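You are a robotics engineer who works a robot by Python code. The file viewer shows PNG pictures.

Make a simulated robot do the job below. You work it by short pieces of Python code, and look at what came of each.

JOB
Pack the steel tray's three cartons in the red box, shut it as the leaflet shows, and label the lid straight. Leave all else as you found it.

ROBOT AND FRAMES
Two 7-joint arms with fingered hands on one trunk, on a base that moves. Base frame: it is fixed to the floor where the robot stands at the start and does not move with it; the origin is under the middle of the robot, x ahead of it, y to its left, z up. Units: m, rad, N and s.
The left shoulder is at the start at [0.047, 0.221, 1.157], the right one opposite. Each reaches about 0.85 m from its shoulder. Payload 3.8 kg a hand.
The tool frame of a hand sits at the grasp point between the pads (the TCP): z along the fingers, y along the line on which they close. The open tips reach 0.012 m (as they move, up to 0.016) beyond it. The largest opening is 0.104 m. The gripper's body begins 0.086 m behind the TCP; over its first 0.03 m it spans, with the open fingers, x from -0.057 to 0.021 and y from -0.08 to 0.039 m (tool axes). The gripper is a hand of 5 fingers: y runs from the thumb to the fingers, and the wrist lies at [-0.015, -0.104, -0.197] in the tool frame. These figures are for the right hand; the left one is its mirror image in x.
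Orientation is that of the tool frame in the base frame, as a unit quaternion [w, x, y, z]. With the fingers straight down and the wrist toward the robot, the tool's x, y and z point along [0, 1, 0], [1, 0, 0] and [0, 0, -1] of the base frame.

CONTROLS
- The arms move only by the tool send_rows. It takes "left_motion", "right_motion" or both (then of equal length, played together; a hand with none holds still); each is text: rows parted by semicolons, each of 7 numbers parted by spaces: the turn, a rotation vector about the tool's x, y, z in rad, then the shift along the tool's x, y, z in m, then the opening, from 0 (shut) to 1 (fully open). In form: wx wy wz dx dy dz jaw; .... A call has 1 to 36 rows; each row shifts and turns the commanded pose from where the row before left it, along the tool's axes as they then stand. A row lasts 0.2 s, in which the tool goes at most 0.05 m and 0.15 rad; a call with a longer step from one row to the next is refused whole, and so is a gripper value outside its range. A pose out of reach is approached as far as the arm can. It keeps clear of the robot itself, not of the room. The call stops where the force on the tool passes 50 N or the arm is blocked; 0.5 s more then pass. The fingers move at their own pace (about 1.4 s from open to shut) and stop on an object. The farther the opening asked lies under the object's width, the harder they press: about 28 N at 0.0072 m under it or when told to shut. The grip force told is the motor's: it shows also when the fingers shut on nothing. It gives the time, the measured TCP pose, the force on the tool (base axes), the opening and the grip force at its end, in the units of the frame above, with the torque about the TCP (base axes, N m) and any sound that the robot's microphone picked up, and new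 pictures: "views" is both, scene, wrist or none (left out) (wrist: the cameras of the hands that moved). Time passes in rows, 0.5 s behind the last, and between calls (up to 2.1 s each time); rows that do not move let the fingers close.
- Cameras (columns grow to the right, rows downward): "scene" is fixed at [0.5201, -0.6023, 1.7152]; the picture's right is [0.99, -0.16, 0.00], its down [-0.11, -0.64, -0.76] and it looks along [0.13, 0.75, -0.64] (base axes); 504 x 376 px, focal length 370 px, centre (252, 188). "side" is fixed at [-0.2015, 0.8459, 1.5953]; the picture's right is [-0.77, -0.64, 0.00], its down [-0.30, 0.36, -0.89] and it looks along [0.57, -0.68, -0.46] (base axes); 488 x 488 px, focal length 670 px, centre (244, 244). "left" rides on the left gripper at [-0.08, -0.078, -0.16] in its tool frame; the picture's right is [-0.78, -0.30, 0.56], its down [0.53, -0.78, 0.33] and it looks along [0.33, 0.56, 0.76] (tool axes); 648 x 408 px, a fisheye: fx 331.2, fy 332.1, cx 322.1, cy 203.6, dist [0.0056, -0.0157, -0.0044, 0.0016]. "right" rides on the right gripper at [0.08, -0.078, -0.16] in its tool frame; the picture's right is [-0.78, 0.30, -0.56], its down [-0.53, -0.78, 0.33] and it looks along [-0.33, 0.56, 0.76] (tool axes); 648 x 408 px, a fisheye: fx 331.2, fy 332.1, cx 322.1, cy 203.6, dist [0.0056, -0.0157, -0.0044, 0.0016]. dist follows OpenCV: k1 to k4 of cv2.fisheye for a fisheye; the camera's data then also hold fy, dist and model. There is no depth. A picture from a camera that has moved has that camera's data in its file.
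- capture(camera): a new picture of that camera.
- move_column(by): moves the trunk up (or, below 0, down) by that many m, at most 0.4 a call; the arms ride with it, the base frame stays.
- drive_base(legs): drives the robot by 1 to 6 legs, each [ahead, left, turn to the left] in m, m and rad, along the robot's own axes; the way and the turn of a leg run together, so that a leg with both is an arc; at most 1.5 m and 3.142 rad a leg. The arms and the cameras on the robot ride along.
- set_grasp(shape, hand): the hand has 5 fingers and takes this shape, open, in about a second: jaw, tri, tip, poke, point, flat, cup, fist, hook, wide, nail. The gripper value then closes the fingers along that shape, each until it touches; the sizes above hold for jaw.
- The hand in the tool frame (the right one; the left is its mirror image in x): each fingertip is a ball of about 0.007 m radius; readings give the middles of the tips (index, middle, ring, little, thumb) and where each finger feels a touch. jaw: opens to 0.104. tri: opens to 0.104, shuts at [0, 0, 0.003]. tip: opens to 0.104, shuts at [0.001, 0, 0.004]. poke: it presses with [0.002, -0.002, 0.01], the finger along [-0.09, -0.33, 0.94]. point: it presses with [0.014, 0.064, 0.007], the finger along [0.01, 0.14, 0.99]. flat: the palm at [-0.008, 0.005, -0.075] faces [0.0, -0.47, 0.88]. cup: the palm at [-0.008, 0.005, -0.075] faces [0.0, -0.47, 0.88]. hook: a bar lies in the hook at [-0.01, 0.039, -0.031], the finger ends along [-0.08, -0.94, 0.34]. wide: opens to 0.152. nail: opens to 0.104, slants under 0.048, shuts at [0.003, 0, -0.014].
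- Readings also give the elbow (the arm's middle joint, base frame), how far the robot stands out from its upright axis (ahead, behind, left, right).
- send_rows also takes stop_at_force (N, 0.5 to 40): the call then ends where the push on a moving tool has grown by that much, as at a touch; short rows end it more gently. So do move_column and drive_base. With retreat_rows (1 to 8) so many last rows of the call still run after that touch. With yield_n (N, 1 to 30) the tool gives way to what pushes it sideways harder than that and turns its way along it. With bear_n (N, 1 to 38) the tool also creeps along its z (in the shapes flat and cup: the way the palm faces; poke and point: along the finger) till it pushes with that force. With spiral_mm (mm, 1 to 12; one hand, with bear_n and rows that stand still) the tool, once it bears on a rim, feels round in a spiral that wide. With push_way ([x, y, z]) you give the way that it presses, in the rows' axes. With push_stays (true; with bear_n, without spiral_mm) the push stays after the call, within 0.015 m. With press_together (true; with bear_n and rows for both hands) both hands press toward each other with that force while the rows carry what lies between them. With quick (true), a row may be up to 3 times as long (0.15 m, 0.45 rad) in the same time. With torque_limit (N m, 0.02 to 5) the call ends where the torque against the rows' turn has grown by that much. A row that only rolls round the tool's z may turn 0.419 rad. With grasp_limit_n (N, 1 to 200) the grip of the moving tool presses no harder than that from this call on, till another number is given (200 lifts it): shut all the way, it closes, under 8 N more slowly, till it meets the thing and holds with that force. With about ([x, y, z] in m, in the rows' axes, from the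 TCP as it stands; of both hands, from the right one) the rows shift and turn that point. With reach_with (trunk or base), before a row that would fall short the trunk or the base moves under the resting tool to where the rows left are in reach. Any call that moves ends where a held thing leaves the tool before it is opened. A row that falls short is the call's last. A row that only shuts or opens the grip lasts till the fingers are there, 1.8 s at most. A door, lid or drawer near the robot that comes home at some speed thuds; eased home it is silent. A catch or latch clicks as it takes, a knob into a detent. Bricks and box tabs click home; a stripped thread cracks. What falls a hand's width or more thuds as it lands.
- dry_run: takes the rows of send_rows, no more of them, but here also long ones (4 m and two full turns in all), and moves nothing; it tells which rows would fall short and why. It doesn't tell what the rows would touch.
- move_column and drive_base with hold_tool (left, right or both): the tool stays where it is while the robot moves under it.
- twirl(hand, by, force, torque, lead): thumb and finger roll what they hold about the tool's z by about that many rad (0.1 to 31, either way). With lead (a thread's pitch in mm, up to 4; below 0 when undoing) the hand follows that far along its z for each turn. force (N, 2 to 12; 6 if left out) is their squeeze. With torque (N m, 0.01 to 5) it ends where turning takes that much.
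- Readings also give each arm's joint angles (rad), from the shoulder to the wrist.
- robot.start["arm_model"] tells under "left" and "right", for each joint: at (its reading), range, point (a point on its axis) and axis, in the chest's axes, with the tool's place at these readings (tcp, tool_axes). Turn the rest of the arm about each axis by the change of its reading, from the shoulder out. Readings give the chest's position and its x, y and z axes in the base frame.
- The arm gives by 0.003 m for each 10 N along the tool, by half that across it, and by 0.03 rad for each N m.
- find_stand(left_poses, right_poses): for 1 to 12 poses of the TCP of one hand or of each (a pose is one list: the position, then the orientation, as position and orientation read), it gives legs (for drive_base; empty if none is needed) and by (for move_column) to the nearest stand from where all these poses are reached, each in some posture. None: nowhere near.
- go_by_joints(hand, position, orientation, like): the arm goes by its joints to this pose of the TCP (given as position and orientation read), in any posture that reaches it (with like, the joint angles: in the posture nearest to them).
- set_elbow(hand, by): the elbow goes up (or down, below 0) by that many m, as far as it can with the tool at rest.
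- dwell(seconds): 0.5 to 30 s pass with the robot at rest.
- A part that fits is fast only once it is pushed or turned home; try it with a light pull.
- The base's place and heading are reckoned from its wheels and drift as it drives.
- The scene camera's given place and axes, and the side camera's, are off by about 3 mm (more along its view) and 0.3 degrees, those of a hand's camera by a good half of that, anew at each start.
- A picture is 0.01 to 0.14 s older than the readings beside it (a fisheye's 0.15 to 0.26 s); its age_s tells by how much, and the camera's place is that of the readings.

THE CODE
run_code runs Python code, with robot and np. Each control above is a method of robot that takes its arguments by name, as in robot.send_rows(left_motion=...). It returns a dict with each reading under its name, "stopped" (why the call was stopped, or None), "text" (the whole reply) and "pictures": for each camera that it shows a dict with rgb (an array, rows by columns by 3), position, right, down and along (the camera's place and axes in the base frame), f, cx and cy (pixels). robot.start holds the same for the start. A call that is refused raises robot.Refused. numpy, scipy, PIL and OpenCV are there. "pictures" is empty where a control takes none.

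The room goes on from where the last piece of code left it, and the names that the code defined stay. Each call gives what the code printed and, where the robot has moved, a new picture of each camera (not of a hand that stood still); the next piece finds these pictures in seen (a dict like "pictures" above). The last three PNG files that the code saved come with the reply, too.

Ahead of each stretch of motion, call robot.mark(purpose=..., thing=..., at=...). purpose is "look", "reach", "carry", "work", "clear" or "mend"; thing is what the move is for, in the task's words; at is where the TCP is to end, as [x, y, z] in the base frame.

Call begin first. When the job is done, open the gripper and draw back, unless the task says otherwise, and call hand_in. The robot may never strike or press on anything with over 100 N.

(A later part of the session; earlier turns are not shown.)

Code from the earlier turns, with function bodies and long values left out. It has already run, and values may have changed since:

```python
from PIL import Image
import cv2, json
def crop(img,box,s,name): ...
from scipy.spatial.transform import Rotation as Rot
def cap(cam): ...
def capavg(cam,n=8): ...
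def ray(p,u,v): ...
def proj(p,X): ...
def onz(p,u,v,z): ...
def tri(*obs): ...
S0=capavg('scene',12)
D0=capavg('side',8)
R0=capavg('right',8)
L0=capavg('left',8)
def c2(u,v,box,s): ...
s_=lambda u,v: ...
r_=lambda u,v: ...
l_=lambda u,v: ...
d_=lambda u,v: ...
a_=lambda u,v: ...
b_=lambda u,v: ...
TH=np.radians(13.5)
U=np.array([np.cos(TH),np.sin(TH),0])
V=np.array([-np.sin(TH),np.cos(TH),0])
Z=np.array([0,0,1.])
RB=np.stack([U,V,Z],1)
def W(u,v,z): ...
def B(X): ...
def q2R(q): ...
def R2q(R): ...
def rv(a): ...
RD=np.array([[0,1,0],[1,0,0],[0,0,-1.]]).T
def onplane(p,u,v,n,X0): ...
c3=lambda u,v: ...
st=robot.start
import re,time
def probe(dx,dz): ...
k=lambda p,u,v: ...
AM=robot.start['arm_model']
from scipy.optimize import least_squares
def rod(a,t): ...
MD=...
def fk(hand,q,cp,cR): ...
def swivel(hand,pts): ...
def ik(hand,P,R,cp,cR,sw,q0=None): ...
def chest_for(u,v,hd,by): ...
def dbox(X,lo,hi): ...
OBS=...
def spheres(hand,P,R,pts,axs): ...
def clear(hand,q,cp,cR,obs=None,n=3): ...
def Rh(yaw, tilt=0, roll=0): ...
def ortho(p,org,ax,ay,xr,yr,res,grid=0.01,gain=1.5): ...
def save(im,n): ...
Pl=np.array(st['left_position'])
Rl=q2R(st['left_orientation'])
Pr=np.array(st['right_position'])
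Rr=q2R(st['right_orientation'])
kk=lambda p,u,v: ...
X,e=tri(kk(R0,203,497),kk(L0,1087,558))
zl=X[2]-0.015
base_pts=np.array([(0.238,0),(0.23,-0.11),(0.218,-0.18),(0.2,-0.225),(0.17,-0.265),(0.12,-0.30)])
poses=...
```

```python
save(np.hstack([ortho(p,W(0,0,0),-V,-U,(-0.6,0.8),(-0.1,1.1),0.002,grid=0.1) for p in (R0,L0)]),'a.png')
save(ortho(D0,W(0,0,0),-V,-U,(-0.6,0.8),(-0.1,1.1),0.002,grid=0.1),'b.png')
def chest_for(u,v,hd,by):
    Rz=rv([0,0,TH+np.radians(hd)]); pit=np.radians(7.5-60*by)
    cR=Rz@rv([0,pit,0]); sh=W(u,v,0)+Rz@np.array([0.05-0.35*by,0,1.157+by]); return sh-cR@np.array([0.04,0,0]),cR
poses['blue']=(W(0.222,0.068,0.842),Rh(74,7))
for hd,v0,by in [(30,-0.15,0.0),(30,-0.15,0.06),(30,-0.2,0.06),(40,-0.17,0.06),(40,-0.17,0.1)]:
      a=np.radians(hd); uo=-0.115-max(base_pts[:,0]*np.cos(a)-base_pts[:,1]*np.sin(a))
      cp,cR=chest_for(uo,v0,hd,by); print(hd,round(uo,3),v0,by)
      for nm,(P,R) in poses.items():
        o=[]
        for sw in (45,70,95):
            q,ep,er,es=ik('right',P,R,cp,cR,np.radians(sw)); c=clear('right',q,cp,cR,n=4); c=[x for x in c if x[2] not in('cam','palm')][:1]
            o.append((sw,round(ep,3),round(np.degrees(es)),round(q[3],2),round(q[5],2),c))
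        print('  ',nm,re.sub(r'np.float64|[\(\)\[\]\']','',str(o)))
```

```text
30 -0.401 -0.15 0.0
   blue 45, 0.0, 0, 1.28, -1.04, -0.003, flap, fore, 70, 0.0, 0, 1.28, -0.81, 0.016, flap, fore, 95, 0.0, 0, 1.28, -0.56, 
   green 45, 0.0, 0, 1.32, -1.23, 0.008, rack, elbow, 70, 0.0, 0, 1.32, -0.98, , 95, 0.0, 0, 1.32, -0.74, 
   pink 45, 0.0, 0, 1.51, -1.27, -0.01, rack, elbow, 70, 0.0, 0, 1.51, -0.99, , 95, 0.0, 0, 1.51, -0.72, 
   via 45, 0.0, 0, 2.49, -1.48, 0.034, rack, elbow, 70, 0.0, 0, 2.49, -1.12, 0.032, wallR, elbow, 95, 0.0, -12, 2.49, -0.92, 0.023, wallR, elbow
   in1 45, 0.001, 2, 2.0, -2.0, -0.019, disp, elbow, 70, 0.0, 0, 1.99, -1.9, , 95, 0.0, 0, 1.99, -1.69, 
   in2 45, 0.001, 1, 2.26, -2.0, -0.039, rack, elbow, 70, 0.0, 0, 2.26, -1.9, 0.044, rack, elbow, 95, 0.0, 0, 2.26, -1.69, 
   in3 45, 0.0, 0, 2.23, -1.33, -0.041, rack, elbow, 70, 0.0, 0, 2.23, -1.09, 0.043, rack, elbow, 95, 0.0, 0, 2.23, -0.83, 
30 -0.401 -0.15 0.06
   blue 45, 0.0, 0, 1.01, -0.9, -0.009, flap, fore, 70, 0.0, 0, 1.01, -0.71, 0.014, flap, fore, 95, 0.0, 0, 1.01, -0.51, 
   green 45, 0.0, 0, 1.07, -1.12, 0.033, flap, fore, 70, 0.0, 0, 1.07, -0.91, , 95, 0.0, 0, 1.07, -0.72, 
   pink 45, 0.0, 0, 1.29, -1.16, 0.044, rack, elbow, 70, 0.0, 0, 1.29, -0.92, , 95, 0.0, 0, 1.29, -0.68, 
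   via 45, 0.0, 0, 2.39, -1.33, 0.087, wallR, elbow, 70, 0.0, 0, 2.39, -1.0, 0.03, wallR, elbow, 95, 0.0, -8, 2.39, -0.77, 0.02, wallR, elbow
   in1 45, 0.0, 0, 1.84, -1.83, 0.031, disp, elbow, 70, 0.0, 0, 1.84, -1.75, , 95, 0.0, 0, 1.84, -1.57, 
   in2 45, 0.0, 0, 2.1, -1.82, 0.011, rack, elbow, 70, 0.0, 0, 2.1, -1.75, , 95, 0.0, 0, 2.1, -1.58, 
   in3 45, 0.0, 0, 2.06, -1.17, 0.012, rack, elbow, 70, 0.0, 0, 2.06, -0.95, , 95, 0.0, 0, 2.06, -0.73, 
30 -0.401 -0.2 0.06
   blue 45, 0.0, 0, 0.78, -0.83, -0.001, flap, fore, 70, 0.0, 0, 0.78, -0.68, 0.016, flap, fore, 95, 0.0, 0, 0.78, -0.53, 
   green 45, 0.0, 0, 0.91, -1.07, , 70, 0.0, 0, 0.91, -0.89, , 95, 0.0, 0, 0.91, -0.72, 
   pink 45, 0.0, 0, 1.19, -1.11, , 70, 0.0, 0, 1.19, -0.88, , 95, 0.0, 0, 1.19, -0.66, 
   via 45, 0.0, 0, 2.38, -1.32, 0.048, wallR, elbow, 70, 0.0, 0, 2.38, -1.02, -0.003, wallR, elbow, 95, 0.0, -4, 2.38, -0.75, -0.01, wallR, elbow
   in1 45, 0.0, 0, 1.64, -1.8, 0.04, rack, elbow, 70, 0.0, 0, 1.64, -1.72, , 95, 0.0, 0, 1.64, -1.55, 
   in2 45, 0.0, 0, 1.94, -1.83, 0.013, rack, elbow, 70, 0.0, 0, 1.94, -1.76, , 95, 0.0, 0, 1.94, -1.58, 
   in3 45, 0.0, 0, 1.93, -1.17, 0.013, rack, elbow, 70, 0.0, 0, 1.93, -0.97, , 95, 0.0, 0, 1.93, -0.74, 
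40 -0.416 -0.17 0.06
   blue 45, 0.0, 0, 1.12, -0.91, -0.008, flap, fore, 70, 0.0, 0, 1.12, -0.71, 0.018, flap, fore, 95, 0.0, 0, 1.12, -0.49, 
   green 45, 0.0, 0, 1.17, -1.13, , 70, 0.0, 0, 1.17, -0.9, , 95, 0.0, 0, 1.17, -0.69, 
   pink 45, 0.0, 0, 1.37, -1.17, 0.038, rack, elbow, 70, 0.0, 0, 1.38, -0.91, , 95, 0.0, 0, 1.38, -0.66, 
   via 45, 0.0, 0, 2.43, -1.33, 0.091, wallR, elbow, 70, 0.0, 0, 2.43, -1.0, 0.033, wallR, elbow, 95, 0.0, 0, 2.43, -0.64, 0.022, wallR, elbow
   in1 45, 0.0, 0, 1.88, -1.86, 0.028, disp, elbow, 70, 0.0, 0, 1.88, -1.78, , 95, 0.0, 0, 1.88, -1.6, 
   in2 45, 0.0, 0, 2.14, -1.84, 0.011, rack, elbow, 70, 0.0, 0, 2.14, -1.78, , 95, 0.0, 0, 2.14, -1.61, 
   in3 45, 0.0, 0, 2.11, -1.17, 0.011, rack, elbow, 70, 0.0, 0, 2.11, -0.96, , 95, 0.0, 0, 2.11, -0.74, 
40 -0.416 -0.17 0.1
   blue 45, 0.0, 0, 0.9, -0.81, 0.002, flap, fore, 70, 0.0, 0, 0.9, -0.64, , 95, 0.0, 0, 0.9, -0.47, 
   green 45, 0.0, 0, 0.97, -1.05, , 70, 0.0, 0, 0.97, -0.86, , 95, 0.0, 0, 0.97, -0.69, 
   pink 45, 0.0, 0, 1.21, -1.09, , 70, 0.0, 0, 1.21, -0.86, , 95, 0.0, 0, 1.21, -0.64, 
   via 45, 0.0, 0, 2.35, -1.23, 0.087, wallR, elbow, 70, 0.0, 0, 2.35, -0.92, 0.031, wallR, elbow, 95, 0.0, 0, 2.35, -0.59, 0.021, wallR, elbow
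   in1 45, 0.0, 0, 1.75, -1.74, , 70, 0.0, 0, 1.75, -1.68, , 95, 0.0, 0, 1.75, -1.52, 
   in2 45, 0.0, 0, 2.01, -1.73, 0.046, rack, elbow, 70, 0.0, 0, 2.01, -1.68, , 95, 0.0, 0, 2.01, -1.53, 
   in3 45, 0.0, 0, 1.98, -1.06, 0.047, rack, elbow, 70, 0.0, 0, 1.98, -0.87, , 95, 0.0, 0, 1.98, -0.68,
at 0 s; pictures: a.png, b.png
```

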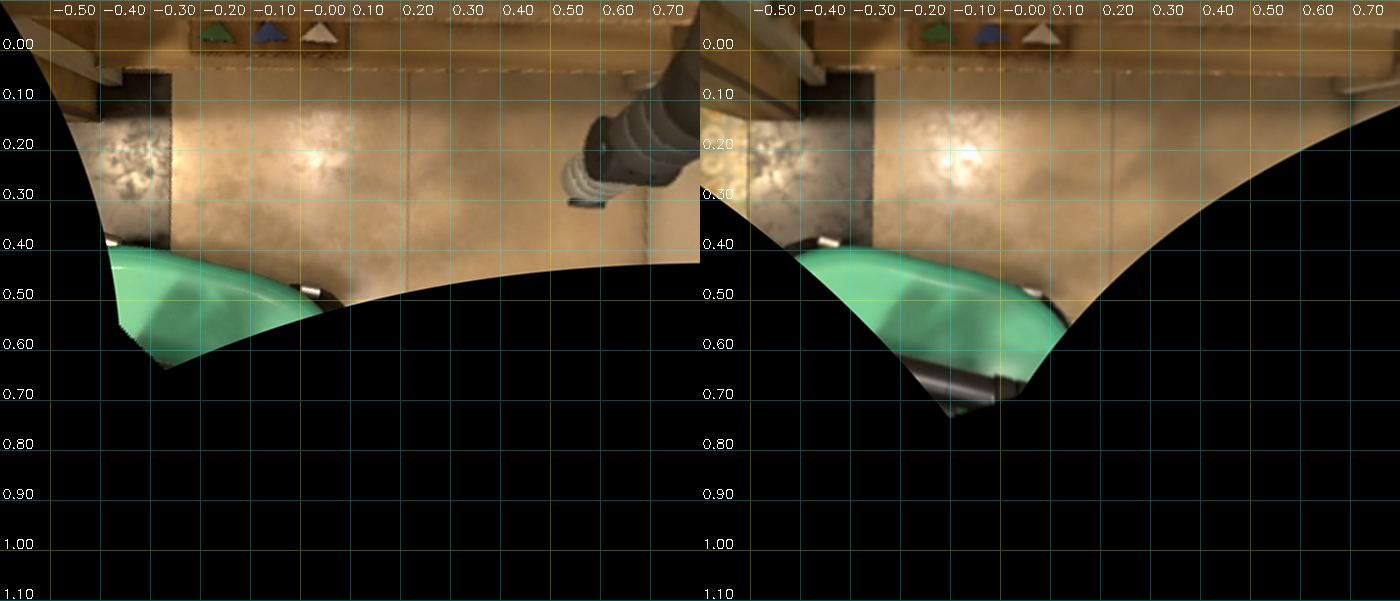

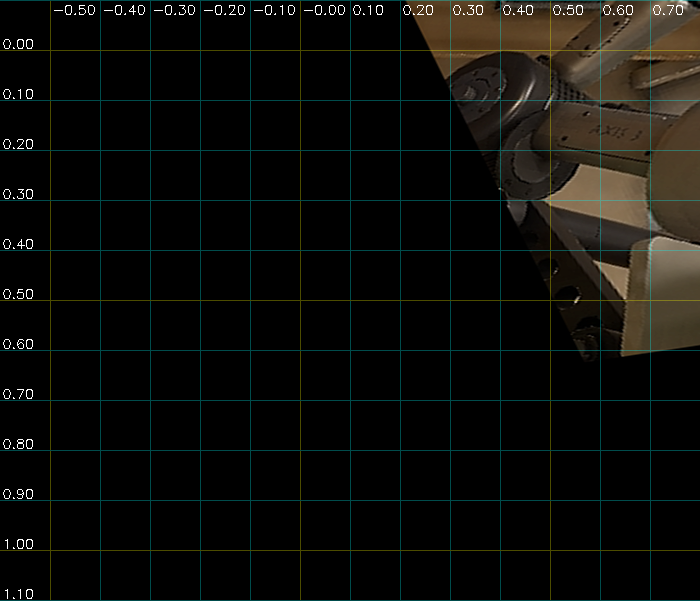

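```python
from scipy.spatial.transform import Slerp
from scipy.interpolate import PchipInterpolator
LAST=dict(robot.start)
def upd(r):
    global LAST
    LAST={**LAST,**{k:v for k,v in r.items() if k not in('pictures',)}}; return r
def pose(h): return np.array(LAST[h+'_position']),q2R(LAST[h+'_orientation'])
def chest(): return np.array(LAST['chest position']),np.array(LAST['chest axes']).T
def qj(h): return np.array(LAST[h+'_joint angles'])
def path(start,wps,vmax=0.035,wmax=0.11,n=None,ease=True):
    # wps: (P,R,jaw); smooth curve through the points, eased at both ends
    pts=[start]+list(wps); R0_=start[1]
    Y=np.array([np.r_[p,Rot.from_matrix(R@R0_.T).as_rotvec(),j] for p,R,j in pts])
    d=[max(np.linalg.norm(Y[i+1,:3]-Y[i,:3])/vmax,Rot.from_matrix(pts[i+1][1]@pts[i][1].T).magnitude()/wmax,0.3) for i in range(len(pts)-1)]
    s=np.r_[0,np.cumsum(d)]; f=PchipInterpolator(s,Y)
    N=n or max(1,int(np.ceil(s[-1]+(1.0 if ease and s[-1]>2 else 0))))
    while True:
        w=np.ones(N)
        if ease and N>=4: w[0]=0.6; w[-1]=0.4; w[-2]=0.8
        ss=np.cumsum(w)/w.sum()*s[-1]; y=f(ss)
        out=[(r[:3],rv(r[3:6])@R0_,float(np.clip(r[6],0,1))) for r in y]
        pp=[start]+out
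        ok=all(np.linalg.norm(pp[i+1][0]-pp[i][0])<0.049 and Rot.from_matrix(pp[i+1][1]@pp[i][1].T).magnitude()<0.147 for i in range(N))
        if ok or n: return out
        N+=1
def rows(start,ps):
    P,R=start[0],start[1]; o=[]
    for p,r,j in ps:
        w=Rot.from_matrix(R.T@r).as_rotvec(); d=R.T@(p-P); o.append(' '.join(f'{x:.5f}' for x in np.r_[w,d,j])); P,R=p,r
    return '; '.join(o)
P,R=pose('right'); tgt=(P+[-0.05,-0.1,0.05],rv([0,0,0.6])@R,1)
r=robot.dry_run(right_motion=rows((P,R),path((P,R,1),[tgt]))); print(r['text']); print([ (tgt[0]+tgt[1]@np.array(t)).round(3).tolist() for t in st['right_fingertips']])
STAND=(-0.41,-0.16,35,0.08)
def twist(x0,y0,h0,x1,y1,h1):
    th=h1-h0; d=rv([0,0,-h0])[:2,:2]@np.array([x1-x0,y1-y0])
    Vm=np.eye(2) if abs(th)<1e-6 else np.array([[np.sin(th),-(1-np.cos(th))],[1-np.cos(th),np.sin(th)]])/th
    return np.r_[np.linalg.solve(Vm,d),th]
def twist_at(x0,y0,h0,leg,t):
    th=leg[2]*t; Vm=np.eye(2) if abs(th)<1e-6 else np.array([[np.sin(th),-(1-np.cos(th))],[1-np.cos(th),np.sin(th)]])/th
    d=rv([0,0,h0])[:2,:2]@Vm@(np.array(leg[:2])*t); return x0+d[0],y0+d[1],h0+th
cp,cR=chest_for(*STAND); Pf,Rf=W(0.13,-0.27,0.99),Rh(70,5)
qR,*e=ik('right',Pf,Rf,cp,cR,np.radians(70)); print(qR,e,clear('right',qR,cp,cR))
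G=W(STAND[0],STAND[1],0); leg=twist(0,0,0,G[0],G[1],TH+np.radians(STAND[2])); print(G,leg)
for t in np.linspace(0,1,6):
    x,y,h=twist_at(0,0,0,leg,t); b=B([x,y,0]); c=chest_for(b[0],b[1],np.degrees(h-TH),0.08)
    print(round(t,1),b.round(3),B(fk('right',qR,*c)[0]).round(3),clear('right',qR,*c,n=2),B(fk('left',qj('left'),*c)[0]).round(3),clear('left',qj('left'),*c,n=2))
```

```text
every row is in reach
right fingertips at the last pose, as now bent (base frame): [[0.475, -0.277, 0.992], [0.485, -0.291, 0.991], [0.495, -0.305, 0.995], [0.502, -0.318, 1.014], [0.382, -0.349, 0.993]]
[[0.475, -0.276, 0.991], [0.485, -0.289, 0.991], [0.494, -0.304, 0.995], [0.502, -0.318, 1.013], [0.382, -0.347, 0.993]]
[-0.6263  1.0733  0.7511  2.0339  1.6025 -1.1122 -0.5628] [np.float64(1.1619566750555056e-11), np.float64(1.9719229625007982e-11), np.float64(-4.223228433630766e-10)] [(0.038, 'wallR', 'elbow'), (0.097, 'flap', 'palm'), (0.121, 'flap2', 'palm')]
[ 0.2787 -0.3023  0.    ] [ 0.1339 -0.402   0.8465]
0.0 [-0.61   0.199  0.   ] [-0.335 -0.278  0.99 ] [(0.231, 'rack', 'palm'), (0.26, 'disp', 'palm')] [-0.163  0.254  1.066] [(0.064, 'wallL', 'flange'), (0.231, 'cloth', 'palm')]
0.2 [-0.596  0.116  0.   ] [-0.244 -0.309  0.99 ] [(0.159, 'rack', 'palm'), (0.193, 'disp', 'palm')] [-0.165  0.245  1.066] [(0.081, 'wallL', 'palm'), (0.232, 'cloth', 'palm')]
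0.4 [-0.568  0.036  0.   ] [-0.149 -0.323  0.99 ] [(0.118, 'rack', 'palm'), (0.146, 'disp', 'palm')] [-0.164  0.236  1.066] [(0.092, 'wallL', 'palm'), (0.233, 'cloth', 'palm')]
0.6 [-0.527 -0.038  0.   ] [-0.054 -0.321  0.99 ] [(0.101, 'wallR', 'elbow'), (0.116, 'rack', 'palm')] [-0.163  0.227  1.066] [(0.102, 'wallL', 'palm'), (0.233, 'cloth', 'palm')]
0.8 [-0.473 -0.104  0.   ] [ 0.04  -0.303  0.99 ] [(0.058, 'wallR', 'elbow'), (0.114, 'flap', 'palm')] [-0.159  0.219  1.066] [(0.112, 'wallL', 'palm'), (0.233, 'cloth', 'palm')]
1.0 [-0.41 -0.16  0.  ] [ 0.13 -0.27  0.99] [(0.038, 'wallR', 'elbow'), (0.097, 'flap', 'palm')] [-0.155  0.211  1.066] [(0.121, 'wallL', 'palm'), (0.23, 'lid', 'palm')]
at 0 s; pictures: scene, side
```

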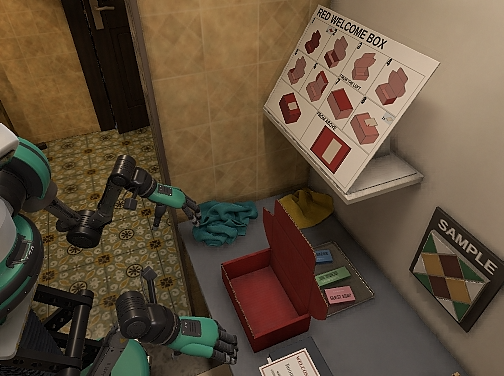

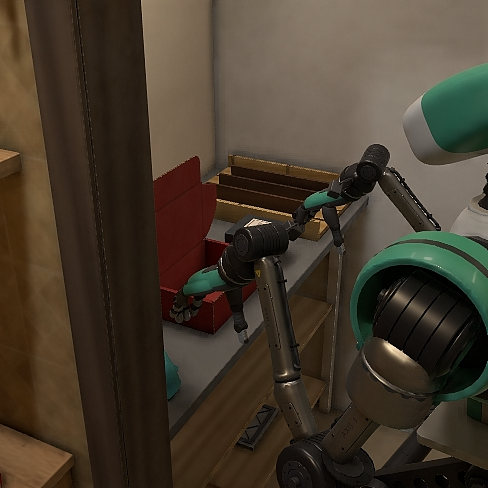

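```python
STAND=(-0.41,-0.15,35,0.08)
def show(r,hs=('right',)):
    upd(r); print('t',r.get('t'),'stopped',r['stopped'])
    for l in r['text'].split('\n'):
        if not re.match(r'(left_|right_|t:|trunk|robot x|stands|chest)',l): print('  |',l)
    for h in hs:
        P,R=pose(h); q=qj(h); pts=fk(h,q,*chest())[2]
        print(h,'B',B(P).round(4),'F',np.round(np.array(r[h+'_force'])@RB,1),'gap',r[h+'_finger_gap'],'grip',r[h+'_gripper_force'],'sw',round(np.degrees(swivel(h,pts))),'elbow',B(r[h+'_elbow']).round(3),'q',q.round(2))
        print('   clear',clear(h,q,*chest()))
        ex={k:v for k,v in r.items() if k.startswith(h) and k.split('_',1)[1] not in('position','orientation','force','moment','finger_gap','gripper_force','shape','fingertips','joint angles','elbow')}
        if ex: print('   ',ex)
    return r
robot.mark(purpose='reach',thing='green carton',at=W(0.215,-0.006,0.842).tolist())
r=show(robot.move_column(by=0.08),('left','right')); print(r['chest position'],r['chest axes'],r['stands out'],r['robot x, y, heading'])
# ready pose expressed for the present base place
def carry_to_now(P,R,stand):
    x,y,h=LAST['robot x, y, heading']; G=W(stand[0],stand[1],0); Rr=rv([0,0,h-TH-np.radians(stand[2])])
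    return np.array([x,y,0])+Rr@(P-G),Rr@R
Pn,Rn=carry_to_now(W(0.14,-0.26,0.99),Rh(70,5),STAND)
qR,*e=ik('right',Pn,Rn,*chest(),np.radians(70),qR); print(qR,e)
r=show(robot.go_by_joints(hand='right',position=Pn.tolist(),orientation=R2q(Rn),like=qR.tolist()))
print(r['chest position'],r['chest axes'],r['stands out'],r['robot x, y, heading'])
```

```text
t 1.5 stopped None
left B [-0.1526  0.2506  1.0327] F [-0.3 -0.1 -1.4] gap 0.1037 grip 0.0 sw 12 elbow [-0.417  0.42   0.974] q [ 0.36  0.15 -0.22  2.31  0.07 -1.95  0.28]
   clear [(0.055, 'wallL', 'wrist'), (0.195, 'cloth', 'palm'), (0.214, 'flap', 'palm')]
right B [-0.1936 -0.1219  1.0233] F [-0.1  0.1 -0.4] gap 0.1036 grip 0.0 sw 25 elbow [-0.537 -0.157  1.004] q [ 0.44  0.41 -0.16  2.14  0.35 -1.78  0.35]
   clear [(0.188, 'disp', 'palm'), (0.228, 'lid', 'palm'), (0.232, 'flap2', 'palm')]
[-0.0135, -0.0001, 1.2434] [[0.9985, 0.0, -0.0547], [0.0, 1.0, 0.0], [0.0547, 0.0, 0.9985]] [0.557, 0.316, 0.314, 0.4] [-0.0029, 0.0018, 0.001]
[-0.6093  1.072   0.7365  2.0174  1.6038 -1.1091 -0.5798] [np.float64(2.646549077902675e-15), np.float64(3.5286832653855346e-15), np.float64(8.659739592076221e-15)]
t 3.9 stopped None
right B [-0.3304 -0.283   0.9896] F [ 0.   0.1 -0.4] gap 0.1036 grip 0.1 sw 68 elbow [-0.752 -0.263  1.126] q [-0.57  1.05  0.71  2.01  1.58 -1.13 -0.58]
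   clear [(0.225, 'rack', 'palm'), (0.256, 'disp', 'palm'), (0.262, 'table', 'palm')]
[-0.0125, -0.0009, 1.2453] [[0.9985, 0.0, -0.0541], [0.0, 1.0, 0.0], [0.0541, 0.0, 0.9985]] [0.508, 0.316, 0.314, 0.549] [-0.0028, 0.0018, 0.001]
at 4 s; pictures: scene, right, left, side
```

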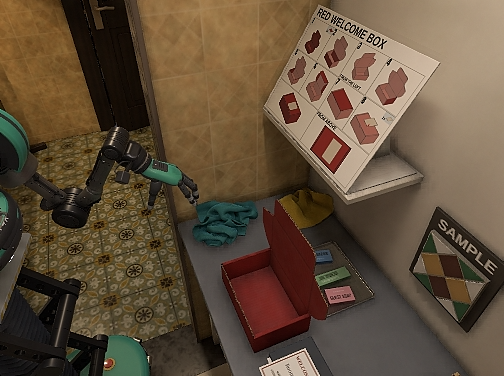

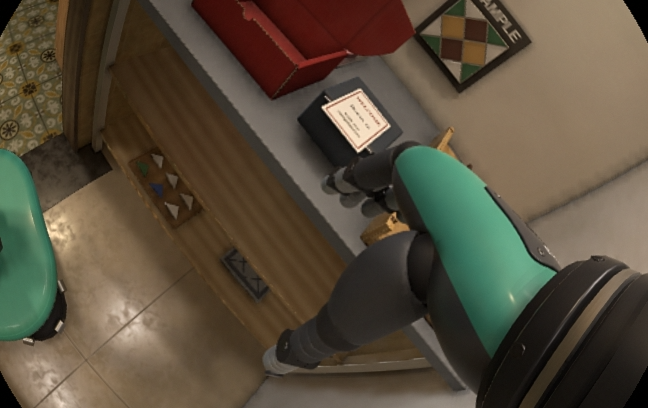

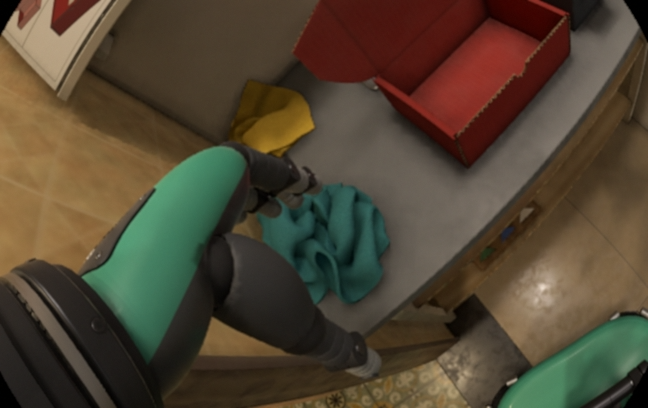

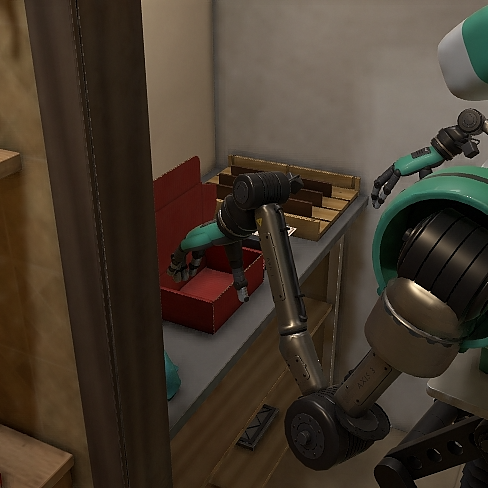

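```python
R1=capavg('right',8); L1=capavg('left',6); S1=capavg('scene',8); D1=capavg('side',6)
for z in (0.05,0.1,0.15,0.2):
    ps=np.array([onz(R1,u,v,z)[:2] for u,v in [(58,282),(67,300),(66,318),(52,337),(30,343),(0,338)]]); a=np.radians(35)
    print(z,ps.round(3).tolist(),(ps[:,0]*np.cos(a)-ps[:,1]*np.sin(a)).max().round(3))
for z in (0.178,): print([B(onz(R1,u,v,z)).round(3) for u,v in [(105,143),(180,245),(262,345)]])
save(np.hstack([ortho(p,W(0,0,0.898),-V,-U,(0.13,0.30),(-0.08,0.11),0.0003,gain=1.1) for p in (R1,S1)]),'a.png')
crop(R1['rgb'],(180,0,430,190),5,'b.png')
crop(D1['rgb'],(140,140,320,345),6,'c.png')
```

```text
0.05 [[0.202, -0.138], [0.207, -0.2], [0.179, -0.248], [0.107, -0.281], [0.024, -0.27], [-0.076, -0.219]] 0.289
0.1 [[0.205, -0.15], [0.21, -0.209], [0.183, -0.255], [0.114, -0.286], [0.035, -0.275], [-0.061, -0.227]] 0.296
0.15 [[0.207, -0.161], [0.213, -0.217], [0.187, -0.261], [0.121, -0.291], [0.046, -0.281], [-0.045, -0.235]] 0.303
0.2 [[0.21, -0.173], [0.215, -0.226], [0.191, -0.268], [0.128, -0.296], [0.057, -0.286], [-0.029, -0.243]] 0.31
[array([-0.081,  0.276,  0.178]), array([-0.074, -0.145,  0.178]), array([-0.089, -0.543,  0.178])]
at 4 s; pictures: a.png, b.png, c.png
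```

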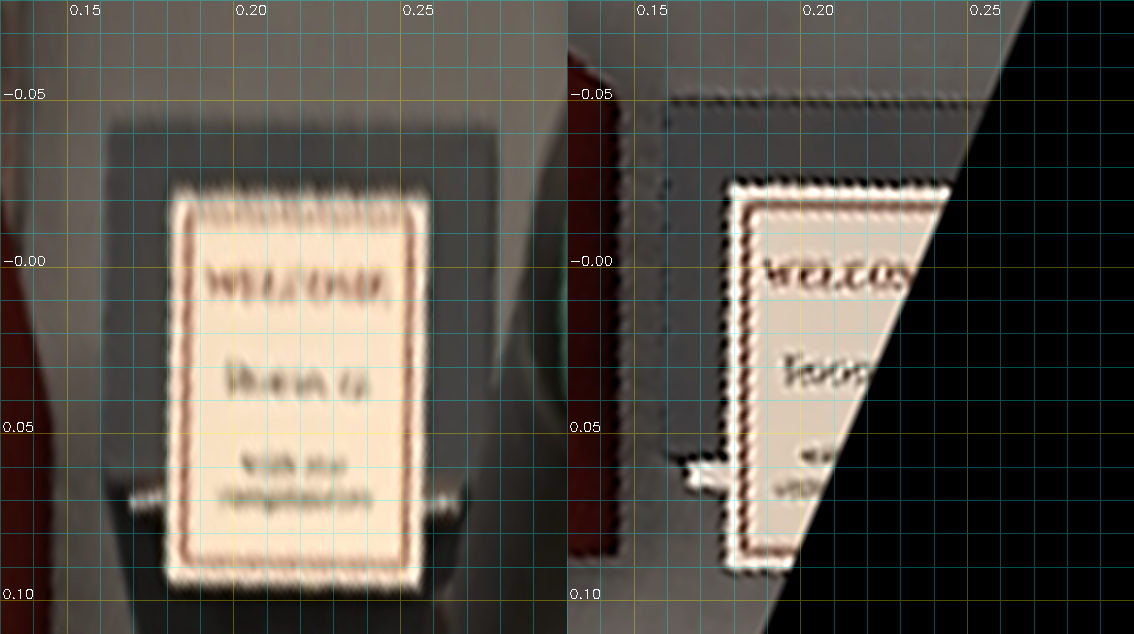

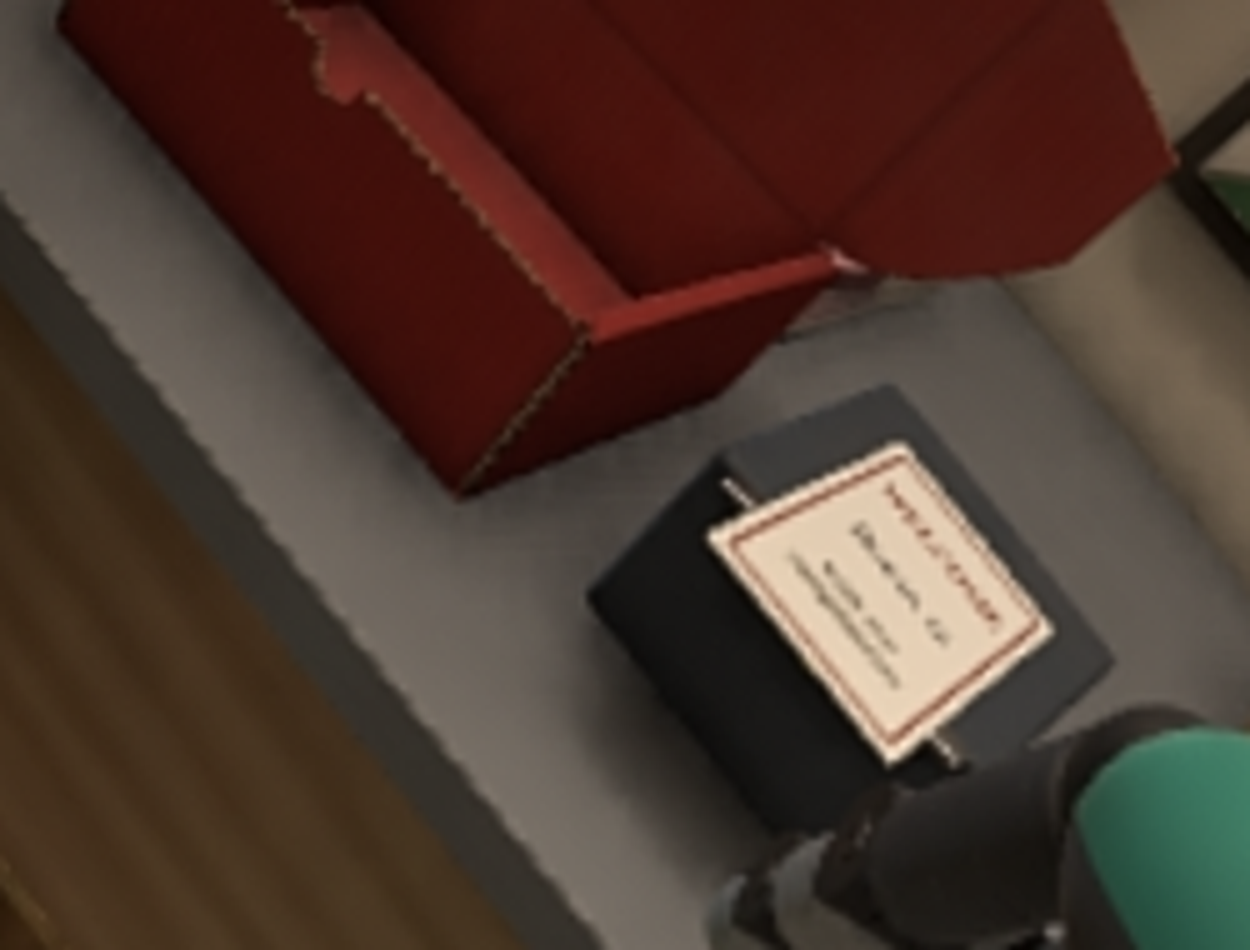

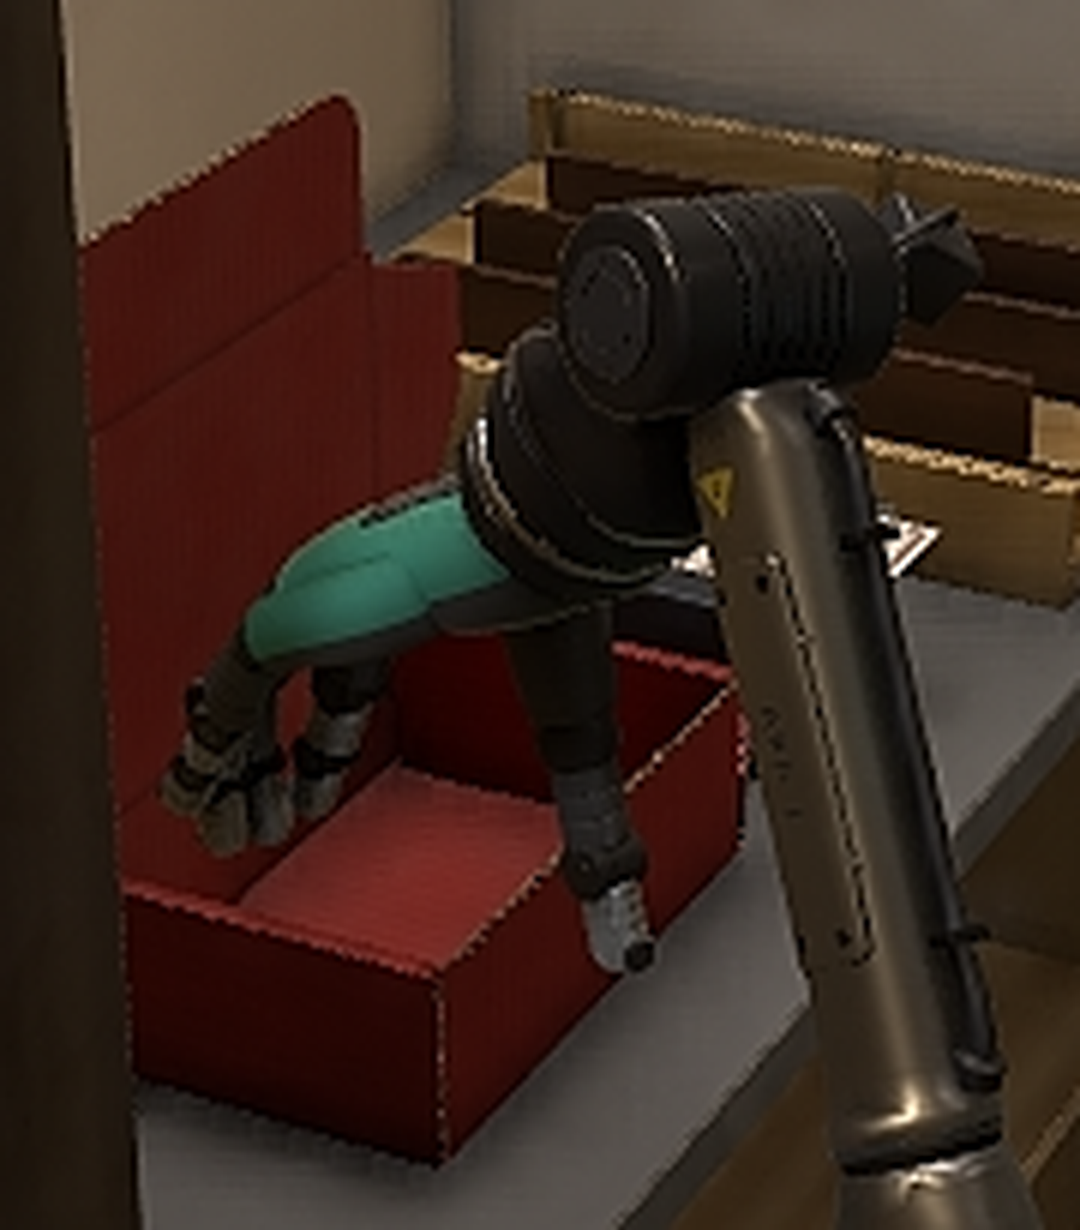

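```python
STAND=(-0.415,-0.15,35,0.08)
G=W(STAND[0],STAND[1],0); HG=TH+np.radians(STAND[2])
s0=LAST['robot x, y, heading']; leg=twist(*s0,G[0],G[1],HG)
exp=twist_at(*s0,leg,0.7)
r=show(robot.drive_base(legs=[(leg*0.7).tolist()]),('left','right')); print(r['robot x, y, heading'],exp)
s1=r['robot x, y, heading']
if r['stopped'] is None and np.hypot(s1[0]-exp[0],s1[1]-exp[1])<0.02:
    leg2=twist(*s1,G[0],G[1],HG); print(leg2)
    r=show(robot.drive_base(legs=[leg2.tolist()]),('left','right')); print(r['robot x, y, heading'],G,HG)
```

```text
t 6.4 stopped None
left B [-0.1552  0.2357  1.0328] F [ 0.2 -0.6  0.3] gap 0.1037 grip 0.1 sw 12 elbow [-0.463  0.226  0.974] q [ 0.36  0.14 -0.22  2.31  0.07 -1.95  0.28]
   clear [(0.091, 'wallL', 'palm'), (0.198, 'cloth', 'palm'), (0.221, 'flap', 'palm')]
right B [ 0.0024 -0.3042  0.9896] F [ 0.  -0.3 -0.1] gap 0.1036 grip 0.1 sw 68 elbow [-0.356 -0.53   1.124] q [-0.57  1.05  0.71  2.01  1.58 -1.13 -0.58]
   clear [(0.089, 'wallR', 'elbow'), (0.119, 'rack', 'palm'), (0.125, 'flap', 'palm')]
[0.1663, -0.2302, 0.602] (np.float64(0.164027667343077), np.float64(-0.2312424094593022), np.float64(0.5928392810520748))
[ 0.0368 -0.1176  0.2445]
t 8.2 stopped None
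left B [-0.153   0.2259  1.034 ] F [-0.5 -0.3 -0.3] gap 0.1037 grip 0.0 sw 11 elbow [-0.449  0.141  0.975] q [ 0.36  0.14 -0.22  2.31  0.07 -1.95  0.28]
   clear [(0.101, 'wallL', 'palm'), (0.199, 'cloth', 'palm'), (0.22, 'flap', 'palm')]
right B [ 0.131  -0.2606  0.9884] F [0.4 0.1 0.3] gap 0.1036 grip 0.1 sw 68 elbow [-0.164 -0.566  1.124] q [-0.57  1.05  0.71  2.01  1.58 -1.13 -0.58]
   clear [(0.053, 'wallR', 'elbow'), (0.09, 'flap', 'palm'), (0.112, 'flap2', 'palm')]
[0.2652, -0.2919, 0.843] [ 0.2715 -0.2937  0.    ] 0.8464846872172498
at 8 s; pictures: scene, right, left, side
```

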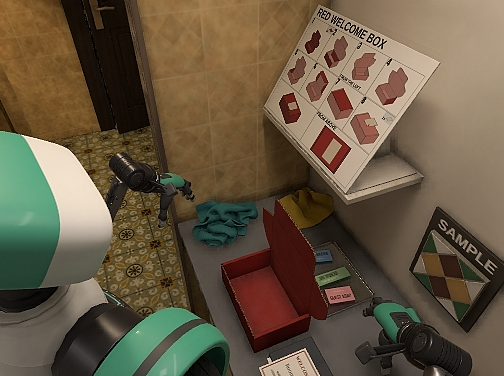

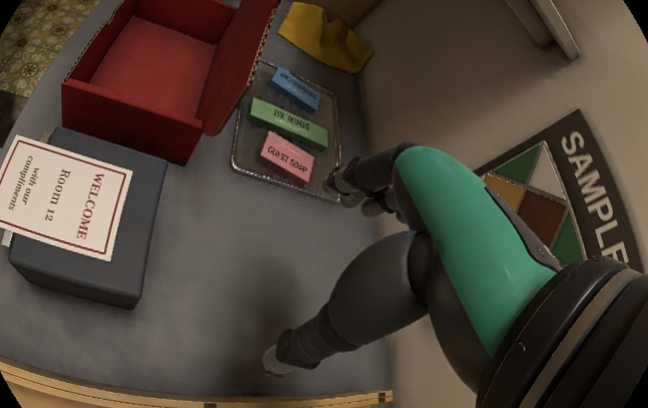

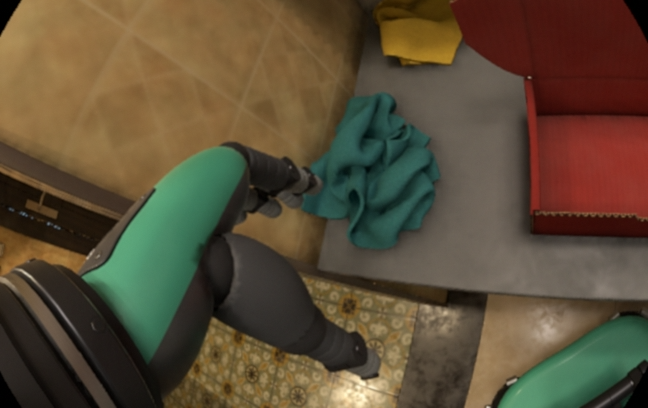

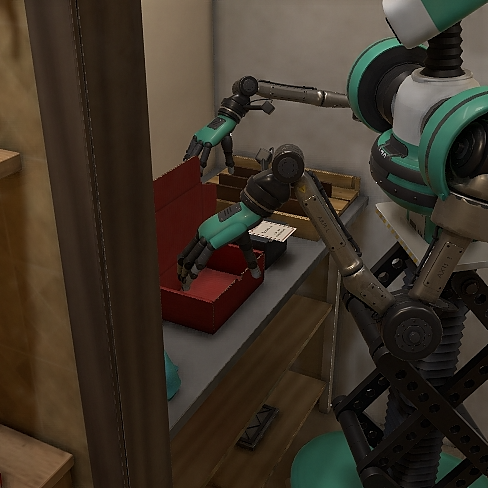

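```python
R2=capavg('right',10); L2=capavg('left',6); S2=capavg('scene',8); D2=capavg('side',6)
crop(R2['rgb'],(215,45,365,215),7,'a.png')
crop(np.clip(R2['rgb']*1.4,0,255).astype(np.uint8),(0,0,300,320),4,'b.png')
save(np.hstack([ortho(p,W(0,0,0.849),U,-V,(0.12,0.32),(-0.13,0.13),0.00027,gain=1.5) for p in (R2,S0)]),'c.png')
```

```text
at 8 s; pictures: a.png, b.png, c.png
```

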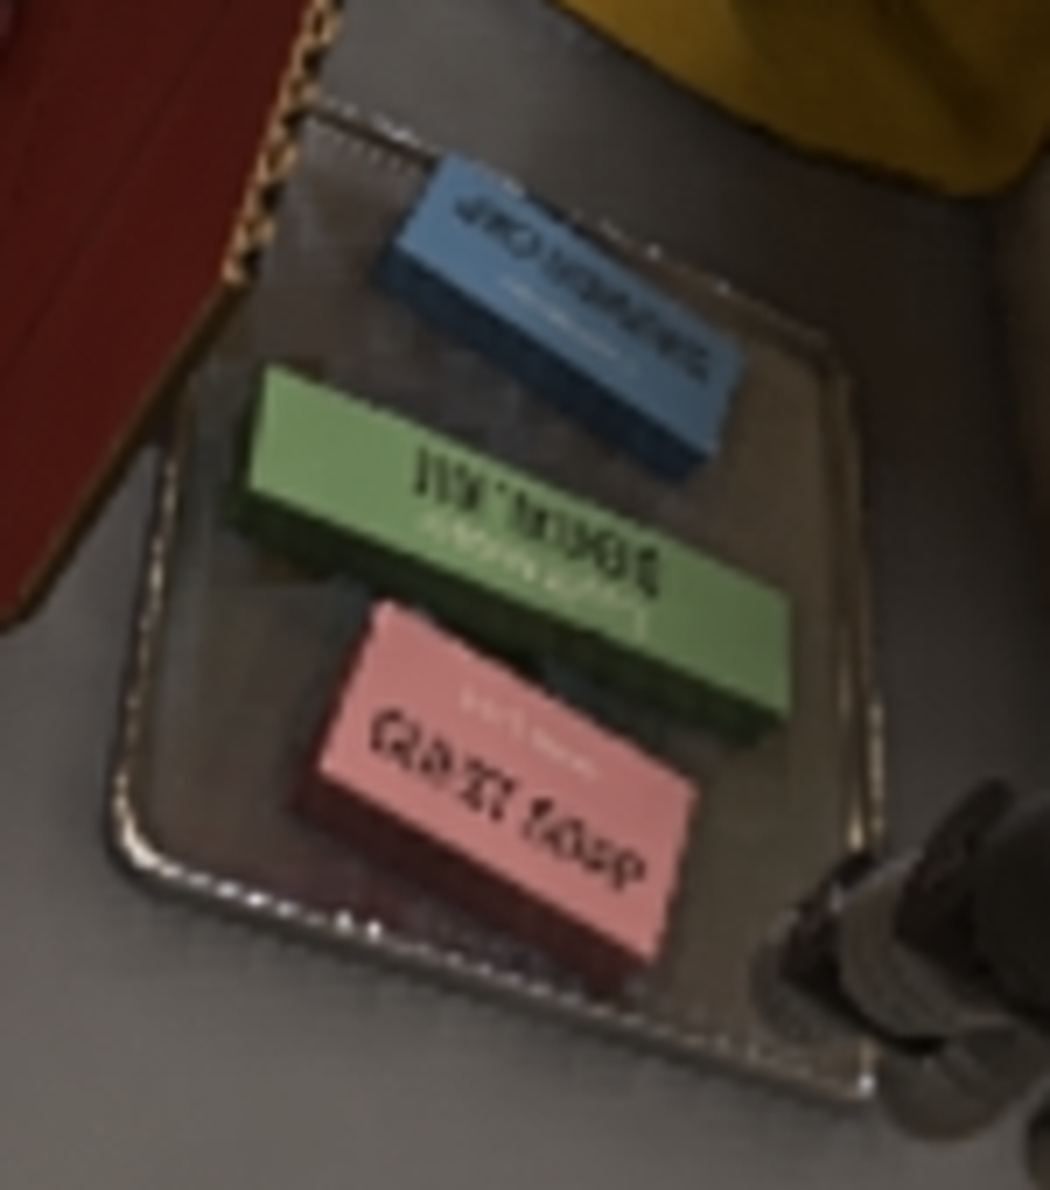

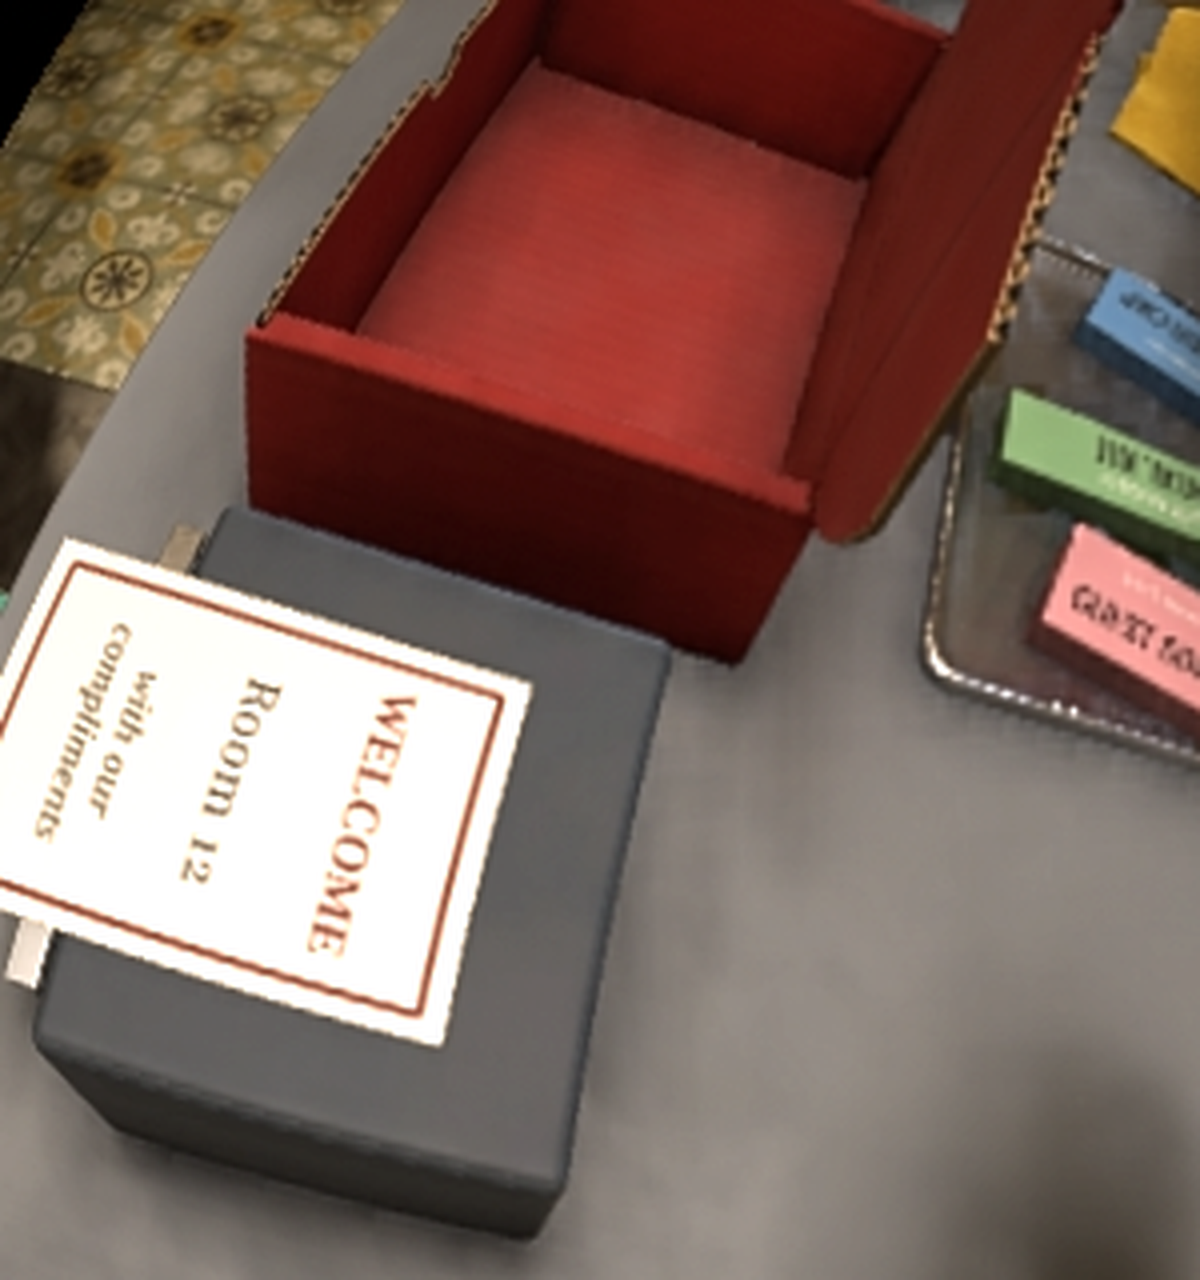

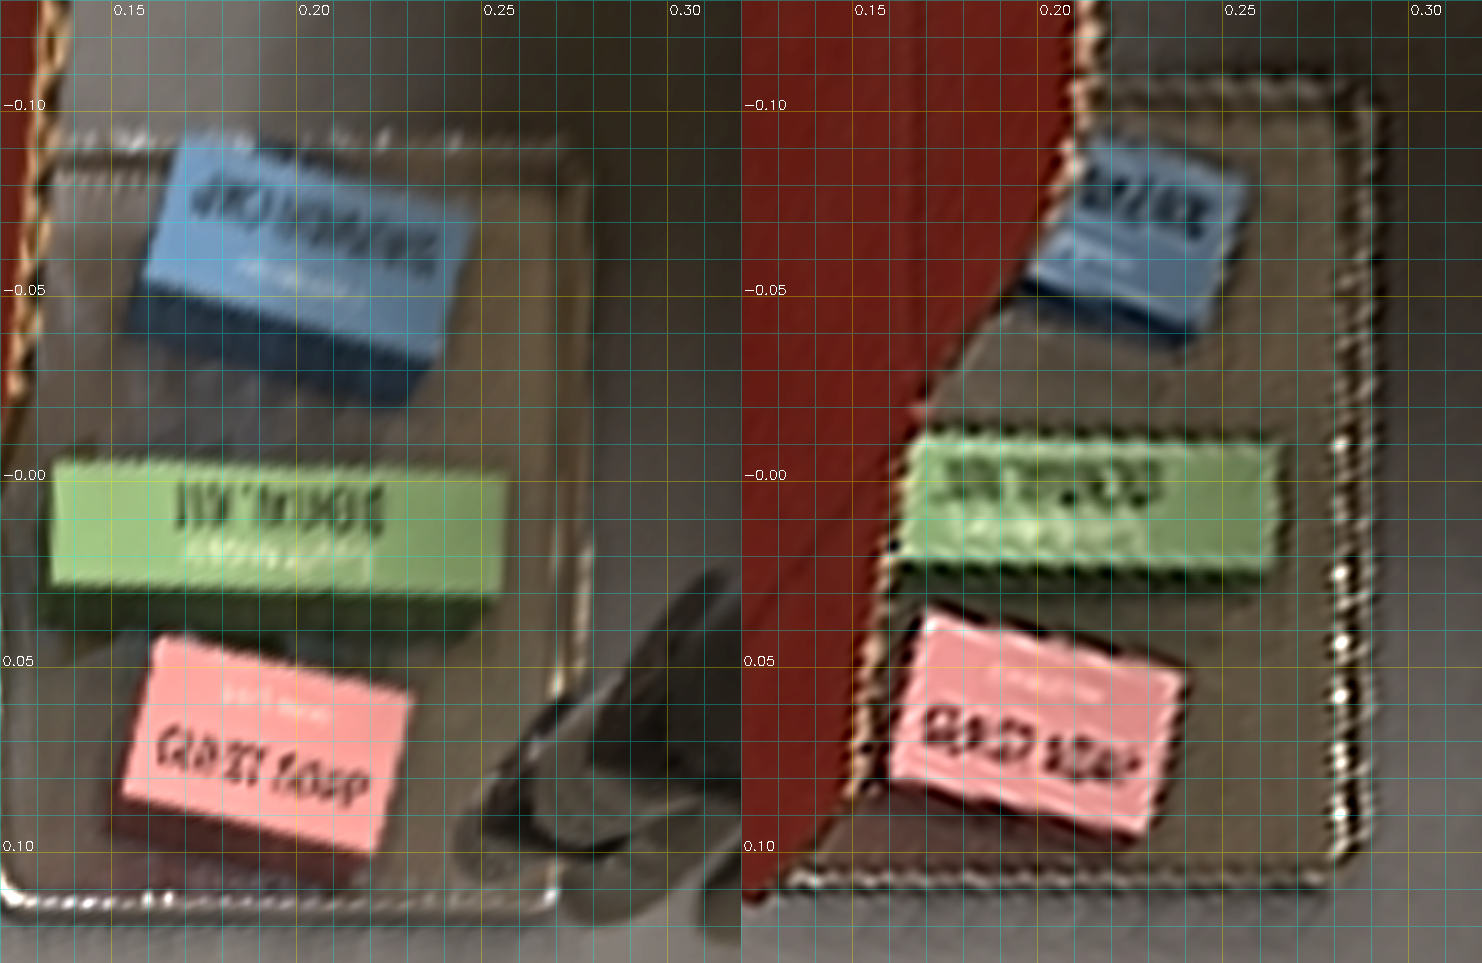

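```python
crop(np.clip(L2['rgb']*1.5,0,255).astype(np.uint8),(440,0,648,260),5,'a.png')
crop(np.clip(L1['rgb']*1.5,0,255).astype(np.uint8),(280,0,600,180),4.5,'b.png')
crop(np.clip(S1['rgb']*1.6,0,255).astype(np.uint8),(210,185,340,376),7,'c.png')
```

```text
at 8 s; pictures: a.png, b.png, c.png
```

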